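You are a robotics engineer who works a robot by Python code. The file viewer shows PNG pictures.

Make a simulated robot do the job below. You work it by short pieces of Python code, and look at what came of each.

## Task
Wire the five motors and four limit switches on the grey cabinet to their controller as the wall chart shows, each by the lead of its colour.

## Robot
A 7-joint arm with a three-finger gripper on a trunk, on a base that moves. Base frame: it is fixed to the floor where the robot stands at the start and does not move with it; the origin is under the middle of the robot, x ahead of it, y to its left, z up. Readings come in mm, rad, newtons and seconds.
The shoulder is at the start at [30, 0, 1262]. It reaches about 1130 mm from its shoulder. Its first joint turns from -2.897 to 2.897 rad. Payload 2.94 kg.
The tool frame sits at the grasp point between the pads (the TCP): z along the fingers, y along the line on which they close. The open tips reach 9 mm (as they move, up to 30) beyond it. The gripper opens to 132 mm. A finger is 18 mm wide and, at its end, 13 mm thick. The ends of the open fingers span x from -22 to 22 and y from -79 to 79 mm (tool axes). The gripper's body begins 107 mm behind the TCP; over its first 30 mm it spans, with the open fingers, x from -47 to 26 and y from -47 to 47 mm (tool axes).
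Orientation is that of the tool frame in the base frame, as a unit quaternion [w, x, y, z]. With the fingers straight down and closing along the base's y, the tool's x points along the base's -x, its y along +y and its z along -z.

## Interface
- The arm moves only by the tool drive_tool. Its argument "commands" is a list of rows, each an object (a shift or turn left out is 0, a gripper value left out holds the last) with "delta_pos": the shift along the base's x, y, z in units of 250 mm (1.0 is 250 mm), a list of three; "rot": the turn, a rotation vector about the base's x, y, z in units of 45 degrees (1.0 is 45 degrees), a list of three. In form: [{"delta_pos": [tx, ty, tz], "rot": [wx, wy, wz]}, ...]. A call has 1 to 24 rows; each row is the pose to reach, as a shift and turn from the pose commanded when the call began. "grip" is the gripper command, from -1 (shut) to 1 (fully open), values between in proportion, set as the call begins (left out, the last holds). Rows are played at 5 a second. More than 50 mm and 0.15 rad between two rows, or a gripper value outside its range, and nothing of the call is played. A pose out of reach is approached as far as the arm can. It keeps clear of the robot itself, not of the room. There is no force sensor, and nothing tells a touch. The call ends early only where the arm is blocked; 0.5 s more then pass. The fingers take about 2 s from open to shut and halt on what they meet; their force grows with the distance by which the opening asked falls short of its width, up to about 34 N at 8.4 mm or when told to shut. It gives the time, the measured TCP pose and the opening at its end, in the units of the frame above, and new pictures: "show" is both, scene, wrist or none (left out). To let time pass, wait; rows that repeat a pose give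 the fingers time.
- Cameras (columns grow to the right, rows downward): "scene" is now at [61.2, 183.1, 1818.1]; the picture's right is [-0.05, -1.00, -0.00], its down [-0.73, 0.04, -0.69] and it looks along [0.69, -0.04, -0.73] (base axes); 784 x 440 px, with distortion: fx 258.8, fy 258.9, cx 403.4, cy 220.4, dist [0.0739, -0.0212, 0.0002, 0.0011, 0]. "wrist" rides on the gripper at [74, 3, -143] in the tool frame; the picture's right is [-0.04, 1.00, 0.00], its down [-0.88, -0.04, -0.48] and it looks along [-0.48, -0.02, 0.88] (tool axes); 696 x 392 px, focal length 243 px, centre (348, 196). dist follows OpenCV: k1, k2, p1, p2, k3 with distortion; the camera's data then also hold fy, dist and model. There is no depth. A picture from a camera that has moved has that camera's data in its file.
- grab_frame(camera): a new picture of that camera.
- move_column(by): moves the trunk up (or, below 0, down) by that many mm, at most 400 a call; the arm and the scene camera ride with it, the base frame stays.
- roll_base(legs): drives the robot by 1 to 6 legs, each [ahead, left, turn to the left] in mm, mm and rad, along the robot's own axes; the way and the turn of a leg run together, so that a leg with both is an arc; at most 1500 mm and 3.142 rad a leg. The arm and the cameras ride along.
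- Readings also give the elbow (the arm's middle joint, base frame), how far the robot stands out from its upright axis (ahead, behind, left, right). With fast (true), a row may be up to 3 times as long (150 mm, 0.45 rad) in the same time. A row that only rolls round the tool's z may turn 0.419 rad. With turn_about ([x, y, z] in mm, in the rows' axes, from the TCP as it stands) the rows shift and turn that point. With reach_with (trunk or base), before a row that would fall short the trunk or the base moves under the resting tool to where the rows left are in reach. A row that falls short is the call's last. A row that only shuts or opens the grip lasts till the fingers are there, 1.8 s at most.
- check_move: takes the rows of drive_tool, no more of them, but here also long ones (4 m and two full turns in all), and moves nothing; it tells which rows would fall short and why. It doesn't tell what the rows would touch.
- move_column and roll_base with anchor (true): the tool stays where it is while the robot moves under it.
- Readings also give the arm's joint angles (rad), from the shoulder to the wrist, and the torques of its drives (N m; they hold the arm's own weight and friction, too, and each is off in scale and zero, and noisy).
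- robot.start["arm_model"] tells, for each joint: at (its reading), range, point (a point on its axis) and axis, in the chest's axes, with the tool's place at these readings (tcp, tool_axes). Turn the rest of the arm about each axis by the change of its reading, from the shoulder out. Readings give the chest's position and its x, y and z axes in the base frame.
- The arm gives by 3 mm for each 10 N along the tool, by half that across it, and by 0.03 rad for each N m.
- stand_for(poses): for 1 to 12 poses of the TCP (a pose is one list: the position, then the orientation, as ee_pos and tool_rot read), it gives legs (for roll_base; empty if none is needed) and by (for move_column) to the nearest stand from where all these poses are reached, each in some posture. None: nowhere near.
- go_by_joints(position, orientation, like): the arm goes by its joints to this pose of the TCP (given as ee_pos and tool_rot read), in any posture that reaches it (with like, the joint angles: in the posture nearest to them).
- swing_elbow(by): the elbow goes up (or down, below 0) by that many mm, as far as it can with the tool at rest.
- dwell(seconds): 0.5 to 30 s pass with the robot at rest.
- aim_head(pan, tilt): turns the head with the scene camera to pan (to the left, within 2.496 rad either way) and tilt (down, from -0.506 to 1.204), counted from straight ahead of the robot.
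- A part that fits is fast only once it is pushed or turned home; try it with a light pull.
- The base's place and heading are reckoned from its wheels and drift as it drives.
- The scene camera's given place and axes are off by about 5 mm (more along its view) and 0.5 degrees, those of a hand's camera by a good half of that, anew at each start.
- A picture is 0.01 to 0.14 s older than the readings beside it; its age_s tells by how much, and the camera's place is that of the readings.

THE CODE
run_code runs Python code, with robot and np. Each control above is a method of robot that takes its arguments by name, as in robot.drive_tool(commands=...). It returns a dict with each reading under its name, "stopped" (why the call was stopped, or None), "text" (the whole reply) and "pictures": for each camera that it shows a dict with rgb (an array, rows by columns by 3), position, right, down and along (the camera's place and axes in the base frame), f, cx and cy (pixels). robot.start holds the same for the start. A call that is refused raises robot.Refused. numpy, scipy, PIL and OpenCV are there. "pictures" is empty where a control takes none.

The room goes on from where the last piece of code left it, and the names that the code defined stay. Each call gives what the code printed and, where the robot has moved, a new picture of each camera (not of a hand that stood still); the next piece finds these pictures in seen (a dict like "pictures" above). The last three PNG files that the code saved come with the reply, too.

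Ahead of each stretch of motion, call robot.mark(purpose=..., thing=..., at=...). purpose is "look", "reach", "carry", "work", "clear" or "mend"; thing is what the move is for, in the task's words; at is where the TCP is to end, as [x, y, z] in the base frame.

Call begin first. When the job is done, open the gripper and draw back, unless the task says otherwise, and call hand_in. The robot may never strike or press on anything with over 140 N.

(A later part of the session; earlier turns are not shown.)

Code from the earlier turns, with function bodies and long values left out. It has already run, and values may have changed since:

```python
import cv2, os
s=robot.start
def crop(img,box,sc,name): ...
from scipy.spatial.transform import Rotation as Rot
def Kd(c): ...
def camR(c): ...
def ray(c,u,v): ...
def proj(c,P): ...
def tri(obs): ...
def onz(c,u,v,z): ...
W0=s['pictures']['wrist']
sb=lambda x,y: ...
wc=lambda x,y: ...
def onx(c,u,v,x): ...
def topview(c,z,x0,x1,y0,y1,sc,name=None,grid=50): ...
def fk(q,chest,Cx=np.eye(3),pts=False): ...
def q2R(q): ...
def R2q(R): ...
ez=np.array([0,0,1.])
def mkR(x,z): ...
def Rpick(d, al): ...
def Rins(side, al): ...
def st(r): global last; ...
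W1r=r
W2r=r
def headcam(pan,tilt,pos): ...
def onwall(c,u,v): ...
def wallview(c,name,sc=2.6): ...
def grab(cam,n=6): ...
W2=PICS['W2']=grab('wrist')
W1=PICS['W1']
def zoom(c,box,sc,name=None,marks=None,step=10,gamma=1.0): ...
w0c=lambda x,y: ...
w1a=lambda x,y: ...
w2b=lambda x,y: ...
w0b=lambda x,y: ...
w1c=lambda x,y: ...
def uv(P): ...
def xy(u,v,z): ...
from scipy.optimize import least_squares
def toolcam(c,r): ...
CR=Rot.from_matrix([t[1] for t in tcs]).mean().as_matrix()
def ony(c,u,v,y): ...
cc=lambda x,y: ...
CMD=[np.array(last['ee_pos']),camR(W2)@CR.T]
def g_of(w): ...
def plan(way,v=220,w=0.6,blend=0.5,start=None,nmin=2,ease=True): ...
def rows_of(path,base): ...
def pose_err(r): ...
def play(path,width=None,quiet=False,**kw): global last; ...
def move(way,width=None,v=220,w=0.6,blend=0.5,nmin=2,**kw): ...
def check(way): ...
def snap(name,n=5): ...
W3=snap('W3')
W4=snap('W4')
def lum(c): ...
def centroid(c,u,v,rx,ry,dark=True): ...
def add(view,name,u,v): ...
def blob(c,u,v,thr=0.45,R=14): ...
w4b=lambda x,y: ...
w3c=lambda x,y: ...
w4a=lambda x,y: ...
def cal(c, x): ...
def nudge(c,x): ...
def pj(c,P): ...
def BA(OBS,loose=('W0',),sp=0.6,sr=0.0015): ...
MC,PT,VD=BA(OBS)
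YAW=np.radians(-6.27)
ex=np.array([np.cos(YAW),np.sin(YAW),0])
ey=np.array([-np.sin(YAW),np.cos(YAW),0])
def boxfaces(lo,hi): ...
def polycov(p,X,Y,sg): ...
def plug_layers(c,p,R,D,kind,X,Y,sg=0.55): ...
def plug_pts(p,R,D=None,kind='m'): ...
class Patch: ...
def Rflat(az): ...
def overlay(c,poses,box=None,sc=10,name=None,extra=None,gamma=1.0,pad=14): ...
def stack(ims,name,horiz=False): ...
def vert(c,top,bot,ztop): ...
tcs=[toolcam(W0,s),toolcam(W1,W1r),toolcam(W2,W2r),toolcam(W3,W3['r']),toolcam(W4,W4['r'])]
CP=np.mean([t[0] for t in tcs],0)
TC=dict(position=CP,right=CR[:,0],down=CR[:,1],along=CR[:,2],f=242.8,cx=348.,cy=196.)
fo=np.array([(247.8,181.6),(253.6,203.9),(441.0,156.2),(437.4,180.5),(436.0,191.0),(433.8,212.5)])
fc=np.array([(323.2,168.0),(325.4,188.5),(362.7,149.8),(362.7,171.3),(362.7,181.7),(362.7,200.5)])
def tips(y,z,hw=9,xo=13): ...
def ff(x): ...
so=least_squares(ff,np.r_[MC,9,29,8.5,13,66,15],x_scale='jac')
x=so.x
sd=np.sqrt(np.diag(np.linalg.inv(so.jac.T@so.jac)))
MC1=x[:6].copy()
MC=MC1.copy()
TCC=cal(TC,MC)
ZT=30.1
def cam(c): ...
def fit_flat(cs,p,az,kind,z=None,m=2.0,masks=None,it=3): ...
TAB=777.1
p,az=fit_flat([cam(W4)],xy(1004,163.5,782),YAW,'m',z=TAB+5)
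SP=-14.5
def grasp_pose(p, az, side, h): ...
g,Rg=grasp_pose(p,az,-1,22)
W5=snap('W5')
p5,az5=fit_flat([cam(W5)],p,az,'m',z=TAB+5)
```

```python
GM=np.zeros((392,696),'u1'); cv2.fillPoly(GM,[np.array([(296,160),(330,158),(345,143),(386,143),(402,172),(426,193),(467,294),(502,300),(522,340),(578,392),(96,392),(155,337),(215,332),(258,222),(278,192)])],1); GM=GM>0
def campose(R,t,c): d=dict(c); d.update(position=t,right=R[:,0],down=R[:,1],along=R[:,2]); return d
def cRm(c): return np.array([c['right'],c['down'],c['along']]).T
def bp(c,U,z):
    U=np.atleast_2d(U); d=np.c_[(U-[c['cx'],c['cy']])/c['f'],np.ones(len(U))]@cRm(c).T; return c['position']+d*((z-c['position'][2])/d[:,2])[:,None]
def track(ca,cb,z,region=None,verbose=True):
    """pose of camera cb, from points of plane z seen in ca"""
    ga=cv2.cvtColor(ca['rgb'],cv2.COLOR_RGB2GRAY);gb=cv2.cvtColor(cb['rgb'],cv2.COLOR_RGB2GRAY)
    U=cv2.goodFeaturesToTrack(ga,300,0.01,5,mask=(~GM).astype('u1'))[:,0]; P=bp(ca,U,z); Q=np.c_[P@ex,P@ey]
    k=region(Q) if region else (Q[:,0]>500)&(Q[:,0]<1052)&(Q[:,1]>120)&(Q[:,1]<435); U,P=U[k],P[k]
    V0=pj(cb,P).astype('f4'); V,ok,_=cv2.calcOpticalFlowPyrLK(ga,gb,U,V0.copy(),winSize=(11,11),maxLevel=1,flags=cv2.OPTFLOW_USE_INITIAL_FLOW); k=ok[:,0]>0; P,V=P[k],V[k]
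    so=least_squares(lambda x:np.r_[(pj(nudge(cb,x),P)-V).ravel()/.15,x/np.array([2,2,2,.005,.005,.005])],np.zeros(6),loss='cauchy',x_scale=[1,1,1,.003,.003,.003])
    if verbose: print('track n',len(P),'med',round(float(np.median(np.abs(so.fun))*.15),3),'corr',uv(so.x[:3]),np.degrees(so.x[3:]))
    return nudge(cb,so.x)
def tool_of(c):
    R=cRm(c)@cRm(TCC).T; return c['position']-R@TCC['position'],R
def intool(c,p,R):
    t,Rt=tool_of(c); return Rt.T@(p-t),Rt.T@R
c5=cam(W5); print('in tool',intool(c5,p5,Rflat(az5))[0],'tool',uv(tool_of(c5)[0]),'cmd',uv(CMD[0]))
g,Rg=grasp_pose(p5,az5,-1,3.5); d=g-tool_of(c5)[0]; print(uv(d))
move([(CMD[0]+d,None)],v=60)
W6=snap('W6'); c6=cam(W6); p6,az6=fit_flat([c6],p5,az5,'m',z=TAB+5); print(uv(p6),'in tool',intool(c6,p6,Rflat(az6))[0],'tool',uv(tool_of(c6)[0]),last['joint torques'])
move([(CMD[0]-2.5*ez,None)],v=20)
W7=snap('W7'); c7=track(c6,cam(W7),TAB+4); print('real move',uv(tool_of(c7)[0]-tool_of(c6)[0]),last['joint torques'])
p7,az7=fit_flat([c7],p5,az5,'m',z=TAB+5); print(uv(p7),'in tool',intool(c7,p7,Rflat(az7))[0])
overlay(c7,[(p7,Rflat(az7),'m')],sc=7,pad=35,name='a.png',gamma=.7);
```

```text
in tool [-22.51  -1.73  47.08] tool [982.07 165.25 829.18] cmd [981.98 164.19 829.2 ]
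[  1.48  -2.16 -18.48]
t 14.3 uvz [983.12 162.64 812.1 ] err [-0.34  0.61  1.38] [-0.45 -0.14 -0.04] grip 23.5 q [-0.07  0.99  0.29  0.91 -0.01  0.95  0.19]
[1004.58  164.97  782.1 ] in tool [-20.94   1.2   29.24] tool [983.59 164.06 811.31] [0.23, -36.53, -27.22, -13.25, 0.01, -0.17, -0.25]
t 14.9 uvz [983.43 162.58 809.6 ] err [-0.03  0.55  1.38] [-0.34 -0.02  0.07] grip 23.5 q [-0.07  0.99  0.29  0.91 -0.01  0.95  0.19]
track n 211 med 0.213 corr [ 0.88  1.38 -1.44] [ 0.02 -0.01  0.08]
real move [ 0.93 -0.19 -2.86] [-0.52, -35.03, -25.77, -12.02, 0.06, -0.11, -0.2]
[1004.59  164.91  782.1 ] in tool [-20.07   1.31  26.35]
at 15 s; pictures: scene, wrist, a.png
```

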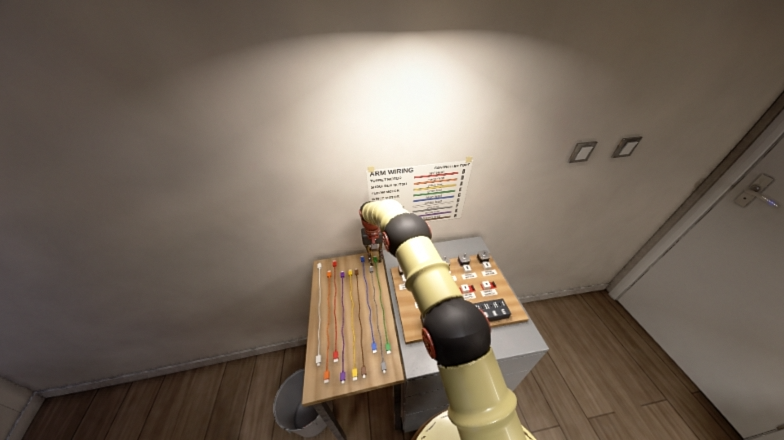

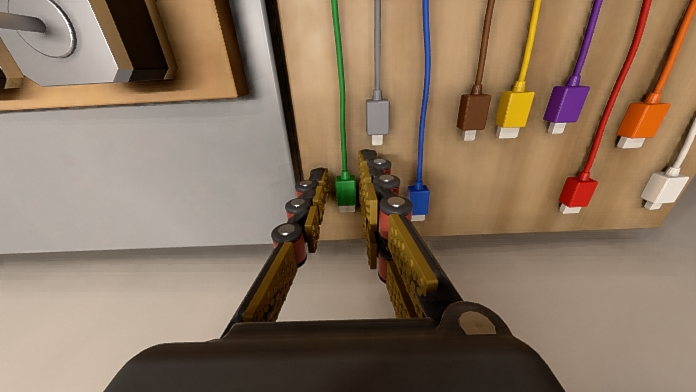

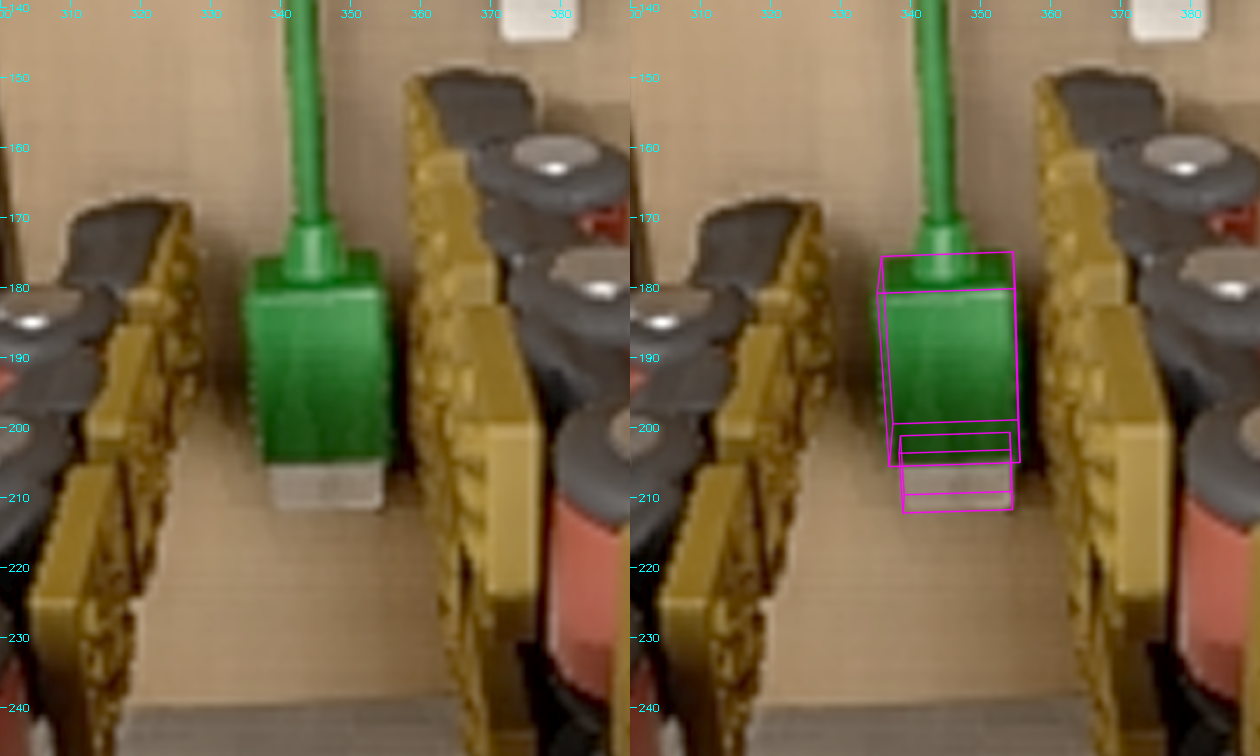

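```python
move([(CMD[0]-1.6*ez+1.2*ey-0.5*ex,None)],v=20)
W8=snap('W8'); c8=track(c7,cam(W8),TAB+4); print('real move',uv(tool_of(c8)[0]-tool_of(c7)[0]),last['joint torques'])
p8,az8=fit_flat([c8],p5,az5,'m',z=TAB+5); print(uv(p8),'in tool',intool(c8,p8,Rflat(az8))[0])
overlay(c8,[(p8,Rflat(az8),'m')],sc=7,pad=35,name='a.png',gamma=.7);
```

```text
t 15.4 uvz [983.21 162.75 809.6 ] err [ 0.25 -0.48  2.98] [-0.34 -0.13  0.07] grip 23.5 q [-0.07  0.99  0.29  0.91 -0.01  0.94  0.19]
track n 215 med 0.15 corr [ 1.96  1.4  -0.4 ] [ 0.1  -0.02  0.09]
real move [ 0.01  0.25 -0.35] [-0.62, -32.69, -24.76, -12.3, 0.24, 0.3, -0.24]
[1004.54  164.99  782.1 ] in tool [-19.93   1.07  26.06]
at 15 s; pictures: scene, wrist, a.png
```

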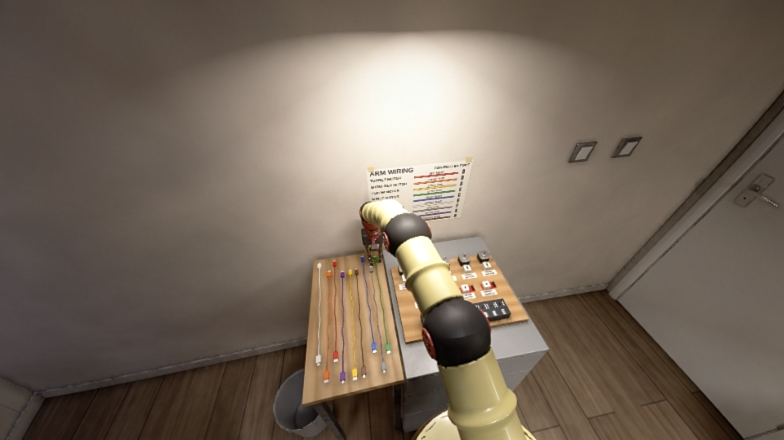

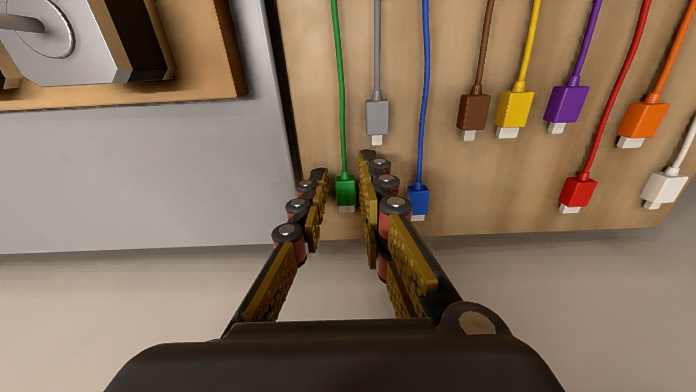

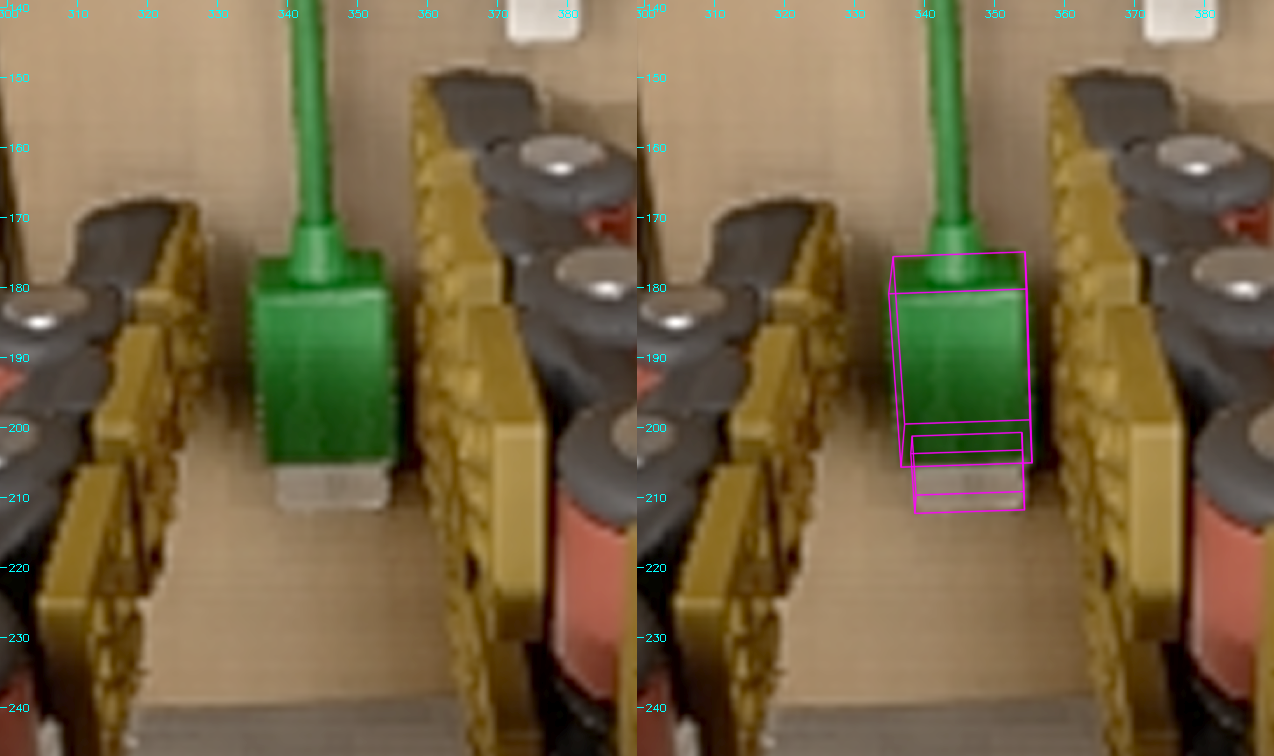

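```python
ZTOUCH=CMD[0][2]+1.25; print(ZTOUCH)
tp=CMD[0]+1.8*ez
play([(tp,CMD[1])]*3,width=11.5)
W9=snap('W9'); c9=track(c8,cam(W9),TAB+4); print('real move',uv(tool_of(c9)[0]-tool_of(c8)[0]),last['joint torques'])
p9,az9=fit_flat([c9],p5,az5,'m',z=TAB+5); print(uv(p9),np.degrees(az9-YAW),'in tool',intool(c9,p9,Rflat(az9))[0])
overlay(c9,[(p9,Rflat(az9),'m')],sc=7,pad=35,name='a.png',gamma=.7);
```

```text
807.8747054875846
t 16.7 uvz [981.48 162.87 808.8 ] err [-1.47 -0.36  0.38] [-0.34 -0.02  0.07] grip 15.3 q [-0.07  0.99  0.29  0.91 -0.01  0.94  0.19]
track n 213 med 0.211 corr [ 1.12  1.45 -0.69] [ 0.04 -0.25  0.1 ]
real move [-1.22  0.47 -0.94] [1.04, -36.65, -26.47, -12.84, -0.07, -0.13, -0.29]
[1004.29  163.96  782.1 ] -0.878725957640669 in tool [-20.87  -0.42  25.16]
at 17 s; pictures: scene, wrist, a.png
```

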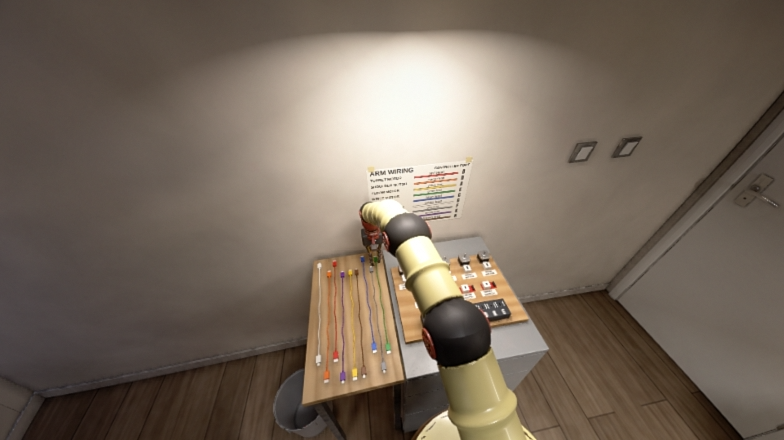

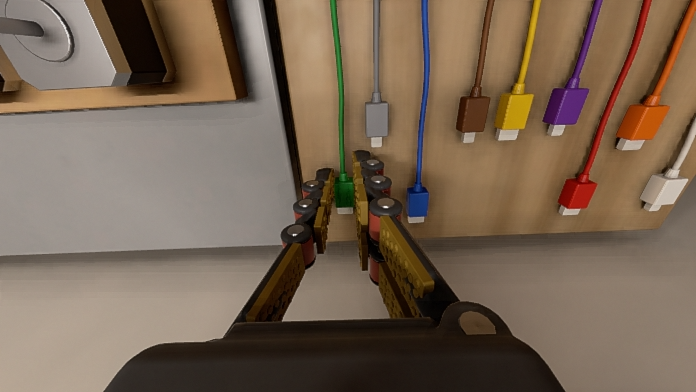

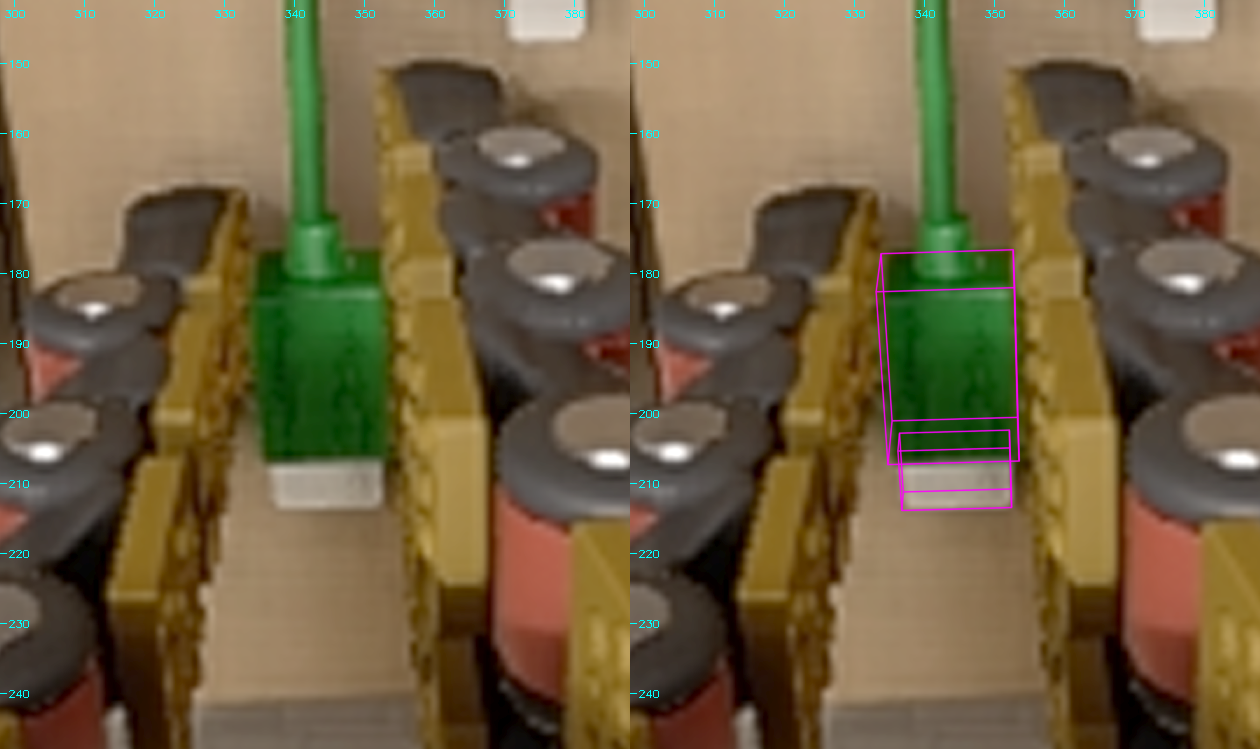

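```python
def Rtool(d,lean,side):
    b=np.radians(lean); d=np.array(d,float); return mkR(side*(d*np.cos(b)-ez*np.sin(b)),-d*np.sin(b)-ez*np.cos(b))
BZ=797.6;BV=103.7
OFF=np.array([-0.5,0.3,1.0])   # true tool minus commanded
HP,HR=intool(c9,p9,Rflat(az9))
tipT=HP+HR@np.array([8,0,2.]); print(tipT)
Rp=Rtool(-ey,35,-1); Kp=xy(790,BV,BZ-5)
pre=Kp+7*ey-Rp@tipT-OFF
robot.mark(purpose='carry',thing='far plug of the green lead',at=pre.tolist())
way=[(CMD[0]+45*ez-10*ex,None),(pre+35*ez+12*ey,Rp),(pre,Rp)]
check(way)
move(way,v=180,w=0.7)
W10=snap('W10'); c10=cam(W10)
t,Rt=tool_of(c10); edge=np.array([xy(620,BV,BZ),xy(920,BV,BZ),xy(920,BV,TAB),xy(620,BV,TAB)])
overlay(c10,[(t+Rt@HP,Rt@HR,'m')],sc=6,pad=45,name='a.png',gamma=.7,extra=[edge]);
```

```text
[-28.88  -0.5   23.2 ]
every row is in reach
t 21.2 uvz [789.24 120.72 828.  ] err [-1.79 -0.09  0.83] [-0.17  0.28  0.24] grip 15.3 q [0.21 0.55 0.58 1.5  0.9  0.81 0.73]
at 21 s; pictures: scene, wrist, a.png
```

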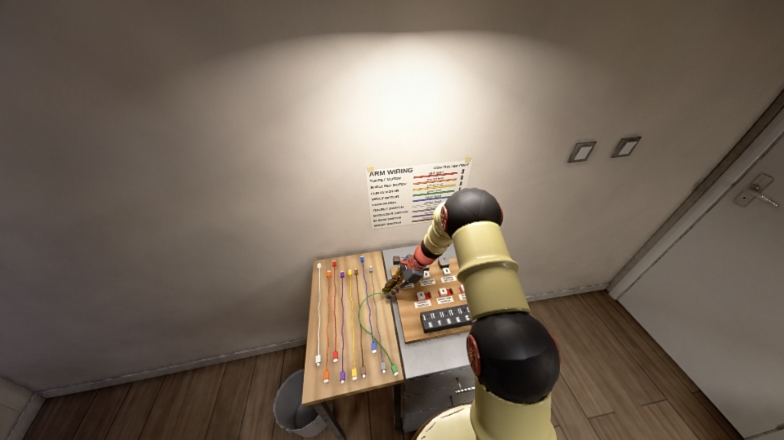

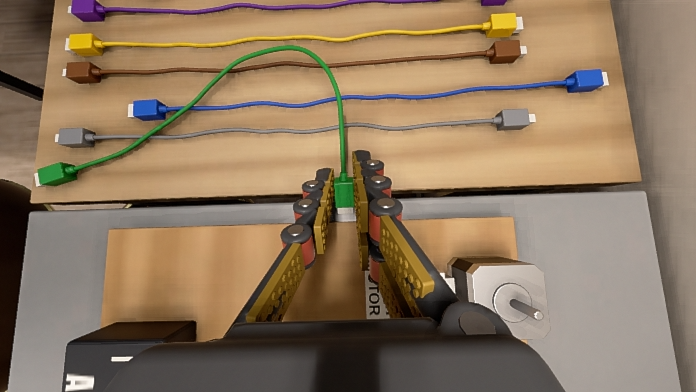

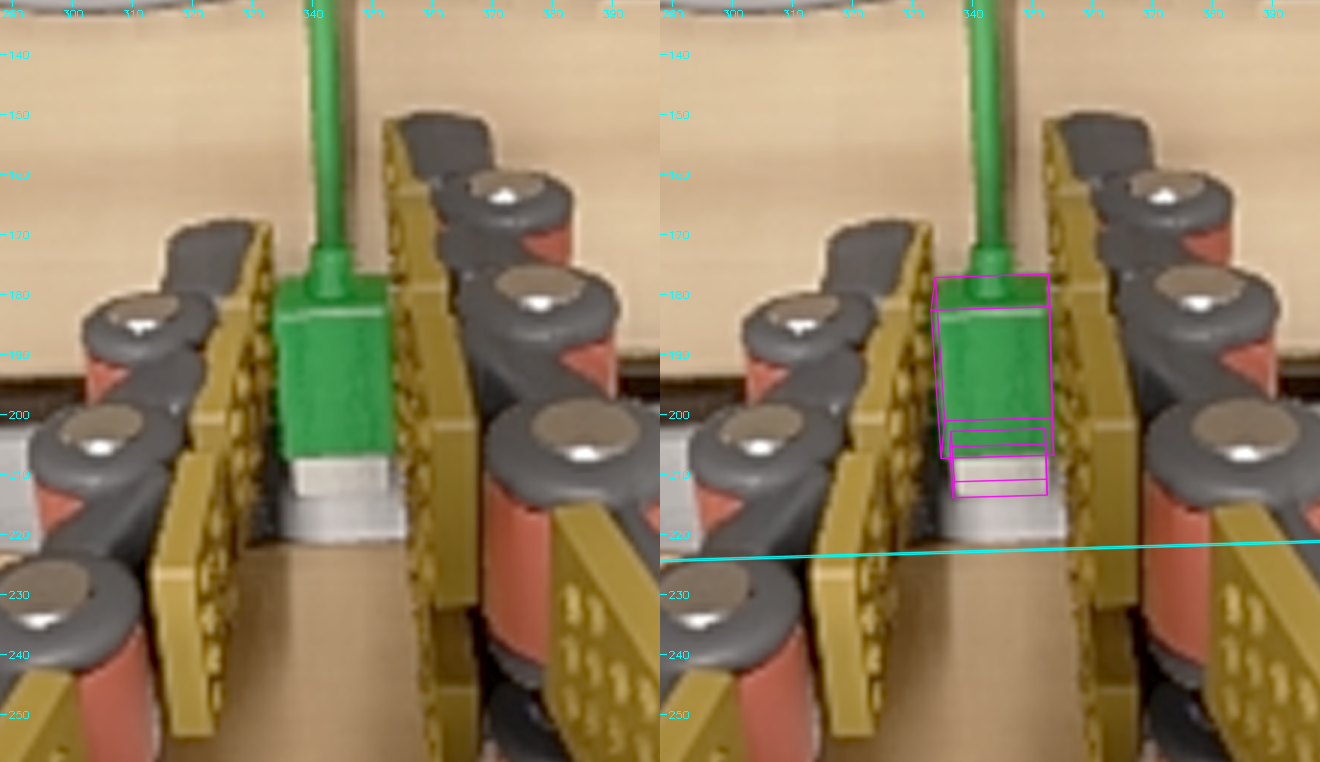

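```python
def pivot_path(K,d,side,th,lean,tipv=(22.4,2.1),Pz=25.3,off=None,rise=None):
    out=[]; off=OFF if off is None else off
    for i,(a,b) in enumerate(zip(th,lean)):
        a=np.radians(a); ax=d*np.cos(a)-ez*np.sin(a); up=d*np.sin(a)+ez*np.cos(a); R=Rtool(d,b,side)
        P=K-ax*tipv[0]-up*tipv[1]+(0 if rise is None else rise[i])*ez; out.append((P-R@np.array([side*6.5,0,Pz])-off,R))
    return out
e=bp(c10,[(345,221.0)],BZ)[0]; print(uv(e))
OFFp=tool_of(c10)[0]-CMD[0]; print(uv(OFFp))
Kp=xy(790,uv(e)[1],BZ-5)
TH=np.linspace(35,90,9); LE=np.linspace(35,12,9); PP=pivot_path(Kp,-ey,-1,TH,LE,off=np.array([OFF[0],OFFp[1],OFF[2]]))
robot.mark(purpose='work',thing='far plug of the green lead, swung upright in the grip',at=PP[-1][0].tolist())
play([((CMD[0]+PP[0][0])/2,CMD[1])]+PP[:5])
W11=snap('W11'); c11=cam(W11); print(last['joint torques'])
def Rplug(side,al):  # plug axes in the tool frame after a swing of al degrees
    a=np.radians(al); x=np.array([side*np.cos(a),0,np.sin(a)]); z=np.array([side*np.sin(a),0,-np.cos(a)]); return np.array([x,np.cross(z,x),z]).T
def hand_guess(side,al,sp=14.4): R=Rplug(side,al); return np.array([side*6.5,-0.4,25.3])+R[:,0]*sp,R
t,Rt=tool_of(c11); hp,hr=hand_guess(-1,TH[4]-LE[4])
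overlay(c11,[(t+Rt@hp,Rt@hr,'m')],sc=7,pad=30,name='a.png',gamma=.7,extra=[edge]);
```

```text
[787.8  104.93 797.6 ]
[-3.03  0.53  0.58]
t 23.0 uvz [788.7  113.72 836.4 ] err [-1.89  1.51  0.11] [0.02 0.1  0.25] grip 15.3 q [0.14 0.5  0.53 1.56 0.69 0.68 0.96]
[2.35, -26.08, -22.84, -9.93, -0.09, -0.01, -0.2]
at 23 s; pictures: scene, wrist, a.png
```

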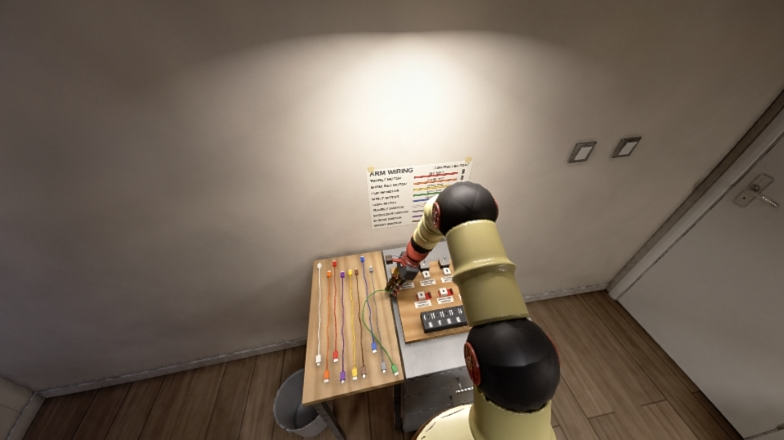

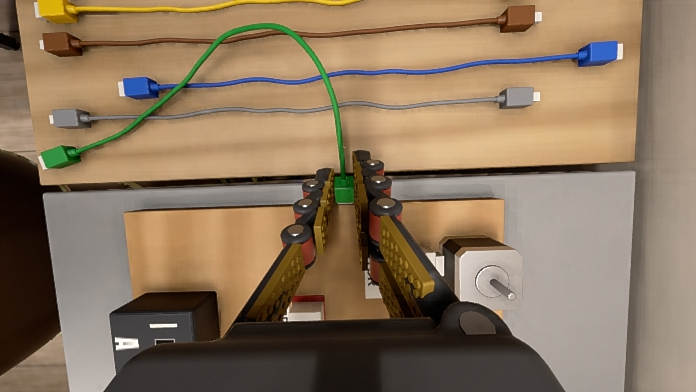

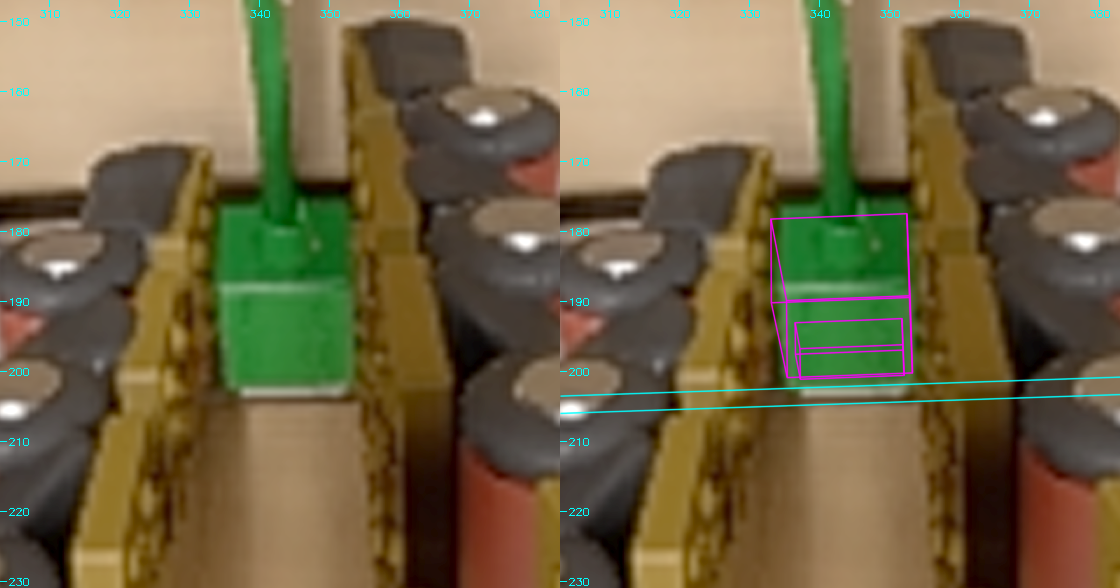

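```python
FM=np.ones((392,696),'u1'); cv2.fillPoly(FM,[np.array([(300,100),(300,162),(334,163),(335,176),(336,189),(333,196),(331,204),(327,230),(353,230),(352,200),(352,147),(352,100)])],0); FM=FM>0
def cable_mask(c,pts,r=4):
    m=np.zeros((392,696),'u1'); cv2.polylines(m,[np.round(pts).astype('i4')],False,1,2*r); return m>0
def fit_hand(c,hp,hr,kind,mask=None,sig=(2,.4,1.5,.04,.3,.04),it=4,verbose=True):
    ct=dict(TCC,rgb=c['rgb']); x=np.zeros(6); sig=np.array(sig,float); P0=hp-hr[:,0]*14.4
    def pose(x): R=Rot.from_rotvec(x[3:]).as_matrix()@hr; return P0+x[:3]+R[:,0]*14.4,R
    for k in range(it):
        q=Patch(ct,*pose(x),kind,m=4 if k==0 else 2.5,mask=FM if mask is None else FM|mask); q.res(*pose(x),upd=k>0)
        so=least_squares(lambda y:np.r_[q.res(*pose(y))*0.7,y/sig],x,x_scale=[1,1,1,.05,.05,.05],max_nfev=25); x=so.x
    p,R=pose(x); sd=np.sqrt(np.diag(np.linalg.inv(so.jac.T@so.jac)))
    if verbose: print('hand: P',P0+x[:3],'+-',sd[:3],'swing %.1f'%np.degrees(np.arctan2(R[2,0],R[0,0]*np.sign(P0[0]))),'rot',np.degrees(x[3:]),'+-',np.degrees(sd[3:]),'tip',p+R[:,0]*8,'rms %.2f'%np.sqrt(np.mean(so.fun**2)))
    return p,R
fit_hand(W10,*hand_guess(-1,0),'m');fit_hand(W11,*hand_guess(-1,31),'m')
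ext=pivot_path(Kp-1.5*ey,-ey,-1,[90],[12],off=np.array([OFF[0],OFFp[1],OFF[2]]))
play(PP[5:8]+ext)
W12=snap('W12'); c12=cam(W12); print(last['joint torques'])
hp,hr=fit_hand(W12,*hand_guess(-1,75),'m')
t,Rt=tool_of(c12)
overlay(c12,[(t+Rt@hp,Rt@hr,'m')],sc=10,pad=22,name='a.png',gamma=.7,extra=[edge]);
```

```text
hand: P [-5.83  0.34 23.83] +- [0.24 0.08 0.47] swing 0.3 rot [-2.42  0.26  0.34] +- [0.73 0.68 0.29] tip [-28.23   0.2   23.94] rms 0.59
hand: P [-4.94 -0.31 23.81] +- [0.48 0.09 0.97] swing 29.5 rot [-2.33 -1.47 -0.35] +- [0.66 0.41 0.4 ] tip [-24.42   0.27  34.84] rms 0.61
t 24.0 uvz [788.37 108.45 842.1 ] err [-2.22  2.62  2.  ] [ 0.2  -0.01  0.24] grip 15.3 q [0.07 0.49 0.48 1.6  0.39 0.59 1.28]
[2.54, -25.85, -21.98, -10.3, -0.17, -0.28, -0.24]
hand: P [-6.07  2.95 27.91] +- [0.53 0.1  1.08] swing 76.6 rot [11.62  1.5   3.81] +- [0.34 0.33 0.64] tip [-11.15  -1.79  49.2 ] rms 0.60
at 24 s; pictures: scene, wrist, a.png
```

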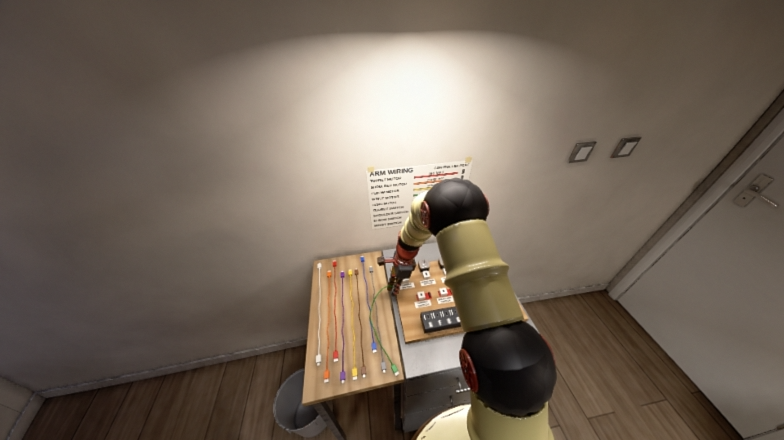

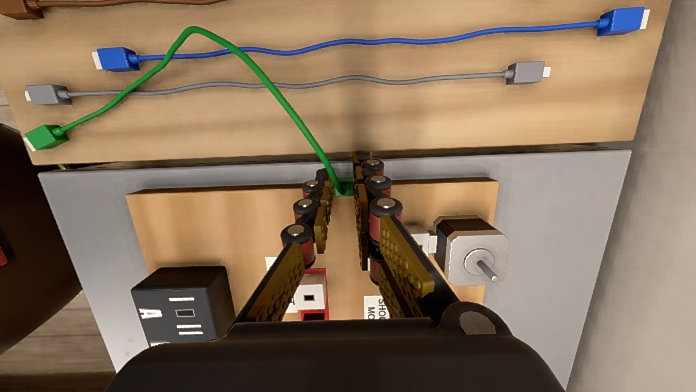

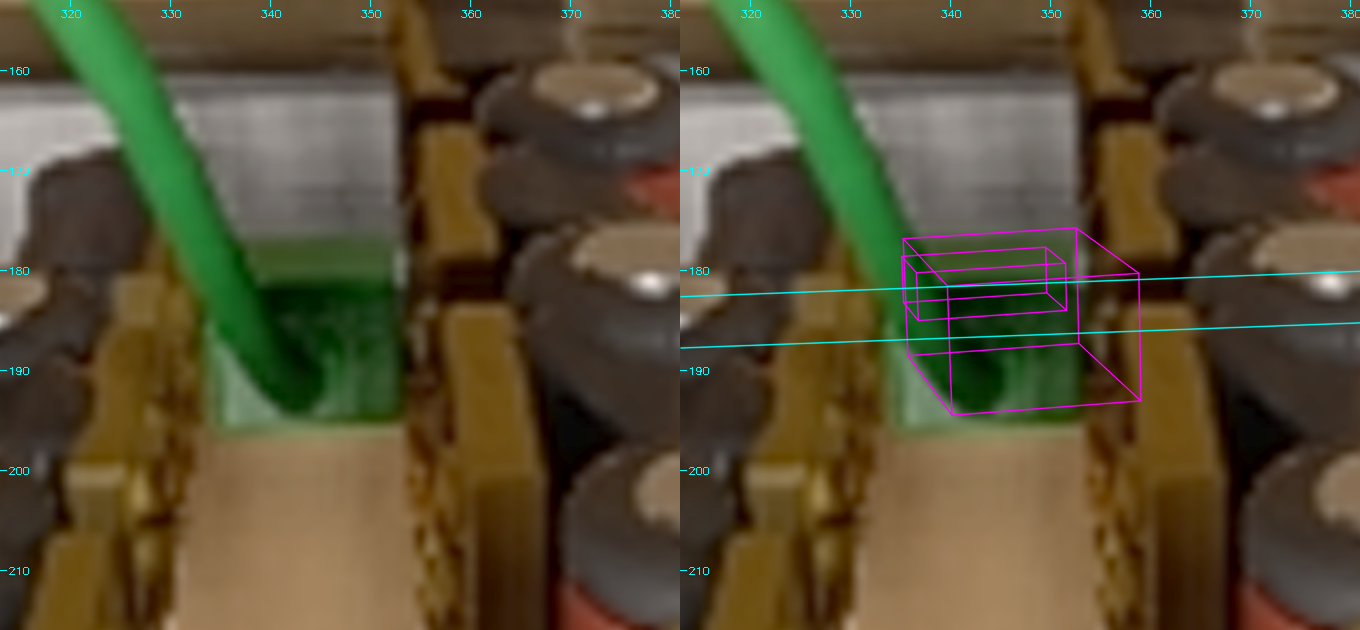

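```python
SIG=(2,.05,1.0,.004,.3,.01)
def hand_guess(side,al,P=None,sp=14.4): R=Rplug(side,al); return np.array(P if P is not None else [side*5.5,-0.2,24.5])+R[:,0]*sp,R
for al in (70,80):
  for z in (23,24.5,26):
    hp,hr=fit_hand(W12,*hand_guess(-1,al,[-5.5,-.2,z]),'m',mask=cable_mask(W12,[(342,190),(333,176),(320,152)],4),sig=(2,.05,.1,.004,.3,.01))
    t,Rt=tool_of(c12); print('   tip corner',uv(t+Rt@(hp+hr@[8,0,2])),'axis',uv(Rt@hr[:,0]))
hp,hr=fit_hand(W12,*hand_guess(-1,75),'m',mask=cable_mask(W12,[(342,190),(333,176),(320,152)],4),sig=SIG)
print('edge seen',uv(bp(c12,[(230,191.8),(450,183)],BZ)[0]))
overlay(c12,[(t+Rt@hp,Rt@hr,'m')],sc=10,pad=22,name='a.png',gamma=.7,extra=[edge]);
zoom(c12,(110,160,520,240),3.3,'b.png',marks=pj(c12,np.array([xy(602+.5,104.9,BZ),xy(922,104.9,BZ),xy(602+.5,104.9,TAB),xy(922,104.9,TAB)])));
```

```text
hand: P [-5.75 -0.18 23.01] +- [0.06 0.05 0.1 ] swing 66.0 rot [-0.04 -4.06  1.95] +- [0.22 0.27 0.42] tip [-14.88  -0.45  43.47] rms 0.72
   tip corner [788.42 101.15 797.41] axis [-0.01 -0.2  -0.98]
hand: P [ 1.96 -0.16 24.5 ] +- [0.06 0.05 0.1 ] swing 94.1 rot [-0.19 24.07 -0.24] +- [0.2  0.14 0.41] tip [ 3.55 -0.08 46.85] rms 0.70
   tip corner [788.84 119.92 797.05] axis [ 0.    0.28 -0.96]
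hand: P [-1.58 -0.21 26.01] +- [0.1  0.05 0.1 ] swing 77.9 rot [-0.11  7.87 -0.  ] +- [0.22 0.57 0.5 ] tip [-6.29 -0.17 47.91] rms 0.51
   tip corner [788.75 110.45 794.48] axis [ 0.  0. -1.]
hand: P [-1.78 -0.2  23.01] +- [0.17 0.05 0.1 ] swing 68.6 rot [ -0.03 -11.35   0.52] +- [0.23 0.97 0.51] tip [-9.94 -0.25 43.87] rms 0.55
   tip corner [788.67 106.05 797.97] axis [-0.   -0.16 -0.99]
hand: P [-3.52 -0.2  24.51] +- [0.1  0.05 0.1 ] swing 72.1 rot [-0.02 -7.86  0.45] +- [0.23 0.46 0.5 ] tip [-10.39  -0.24  45.83] rms 0.58
   tip corner [788.68 106.01 795.84] axis [-0.  -0.1 -1. ]
hand: P [-6.01 -0.15 26.01] +- [0.1  0.05 0.1 ] swing 77.4 rot [ 0.07 -2.64  0.77] +- [0.23 0.55 0.5 ] tip [-10.91  -0.24  47.86] rms 0.63
   tip corner [788.66 105.92 793.56] axis [-0.01 -0.01 -1.  ]
hand: P [-4.66 -0.19 24.8 ] +- [0.46 0.05 0.94] swing 73.7 rot [-0.03 -1.28  0.88] +- [0.23 0.76 0.54] tip [-10.94  -0.27  46.31] rms 0.62
edge seen [690.02 102.84 797.6 ]
at 24 s; pictures: a.png, b.png
```

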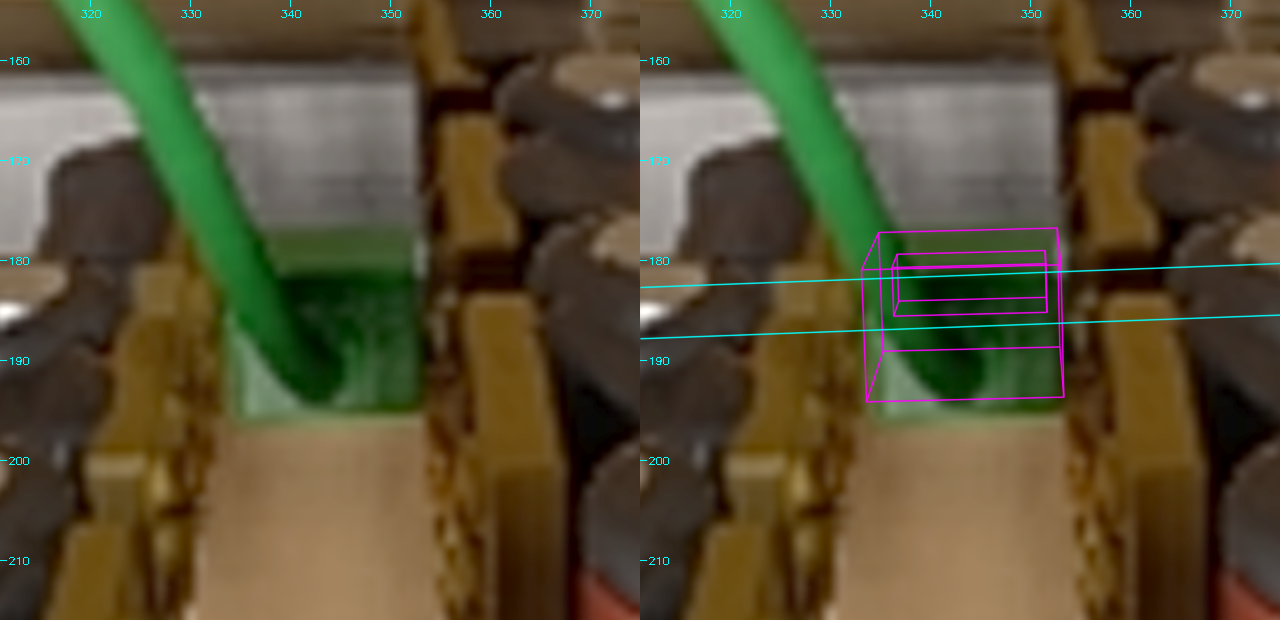

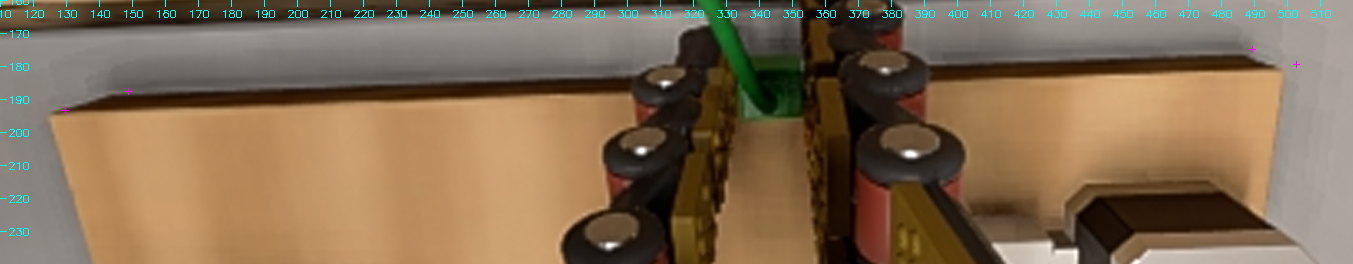

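```python
def hand_from_rows(side,rows,col=345,Pz=24.8,H=10.4,guess=75,verbose=True):
    """rows: {(s,h):row}: picture rows of the plug's cross edges (s along the axis, h=+1 top, -1 bottom face)"""
    def pose(x): return hand_guess(side,x[2],[x[0],-0.2,x[1]])
    def f(x):
        p,R=pose(x); r=[]
        for (s_,h),v in rows.items():
            t=(H/2 if s_<=0 else 2.1)*h; q=pj(TCC,np.array([[s_,-5,t],[s_,5,t]])@R.T+p); r.append((q[0,1]+(q[1,1]-q[0,1])*(col-q[0,0])/(q[1,0]-q[0,0])-v)/.25)
        return np.r_[r,(x[1]-Pz)/.7,(x[0]-side*5.5)/3]
    so=least_squares(f,[side*5.5,Pz,guess]); p,R=pose(so.x)
    if verbose: print('P x,z, swing',so.x,'res',so.fun,'tip',p+R[:,0]*8)
    return p,R
L_=-21.4
HP,HR=hand_from_rows(-1,{(0,-1):176.6,(L_,-1):181.6,(L_,1):195.8},col=346)
SH=np.array([-2.1,2.2,1.1])
Lz=np.mean([PT[k][2] for k in PT if k[0]=='L'])
PORT={n:xy(656.2+SH[0]*1,0,0)*0 for n in 'EKDHCGBFA'}
Ls=np.array([[int(k[1:])]+list(uv(PT[k])) for k in PT if k[0]=='L']); A=np.c_[np.ones(len(Ls)),Ls[:,0]//2,(Ls[:,0]%2)*2-1]; co=np.linalg.lstsq(A,Ls[:,2],rcond=None)[0]; print(co,Ls[:,1])
for i,n in enumerate('EKDHCGBFA'): PORT[n]=xy(Ls[:,1].mean()+SH[0],co[0]+co[1]*i+SH[1],Lz+SH[2])
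DEV={k:PT[k]+xy(*SH) for k in PT if k[0] in 'SM' and k[1:].isdigit()}
print({k:uv(p) for k,p in {**PORT,**DEV}.items()})
def ins_pose(S,h,face,HP,HR):
    """tool pose that puts the plug's tip h above the slot S, its top face toward face*ey"""
    z=face*ey; x=-ez; Rw=np.array([x,np.cross(z,x),z]).T; R=Rw@HR.T; return S+ez*(h+8)-R@HP,R
g,Rg=ins_pose(PORT['E'],12,-1,HP,HR); g=g-OFF
robot.mark(purpose='carry',thing='green lead to port E',at=(g-20*ez).tolist())
way=[(CMD[0]+55*ez+5*ey,None),(g+12*ez+30*ey,Rg),(g,Rg)]
check(way); move(way,v=160)
W13=snap('W13'); zoom(W13,(0,0,696,392),2,'a.png',step=50);
```

```text
P x,z, swing [-5.39 24.62 76.78] res [ 0.13  0.94 -1.1  -0.26  0.04] tip [-10.52  -0.2   46.42]
[-264.63   34.06   13.51] [657.04 656.68 657.18 657.22 656.93 657.58 657.34 656.79 656.84]
{'E': array([ 654.96, -262.43,  832.85]), 'K': array([ 654.96, -228.38,  832.85]), 'D': array([ 654.96, -194.32,  832.85]), 'H': array([ 654.96, -160.27,  832.85]), 'C': array([ 654.96, -126.21,  832.85]), 'G': array([654.96, -92.16, 832.85]), 'B': array([654.96, -58.1 , 832.85]), 'F': array([654.96, -24.05, 832.85]), 'A': array([654.96,  10.01, 832.85]), 'M1': array([844.89,  53.7 , 817.02]), 'M2': array([844.83, -36.27, 816.98]), 'M3': array([ 844.91, -126.4 ,  817.  ]), 'M4': array([ 845.03, -216.47,  817.02]), 'M5': array([ 844.74, -306.51,  817.02]), 'S1': array([755.29,   8.8 , 817.17]), 'S2': array([755.05, -81.36, 817.17]), 'S3': array([ 754.86, -171.42,  817.18]), 'S4': array([ 754.81, -261.53,  817.18])}
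every row is in reach
t 28.3 uvz [ 654.05 -264.95  890.7 ] err [-1.65 -1.9  -0.75] [-0.3   0.28  0.18] grip 15.3 q [0.78 0.39 0.48 1.64 0.25 0.79 0.71]
at 28 s; pictures: scene, wrist, a.png
```

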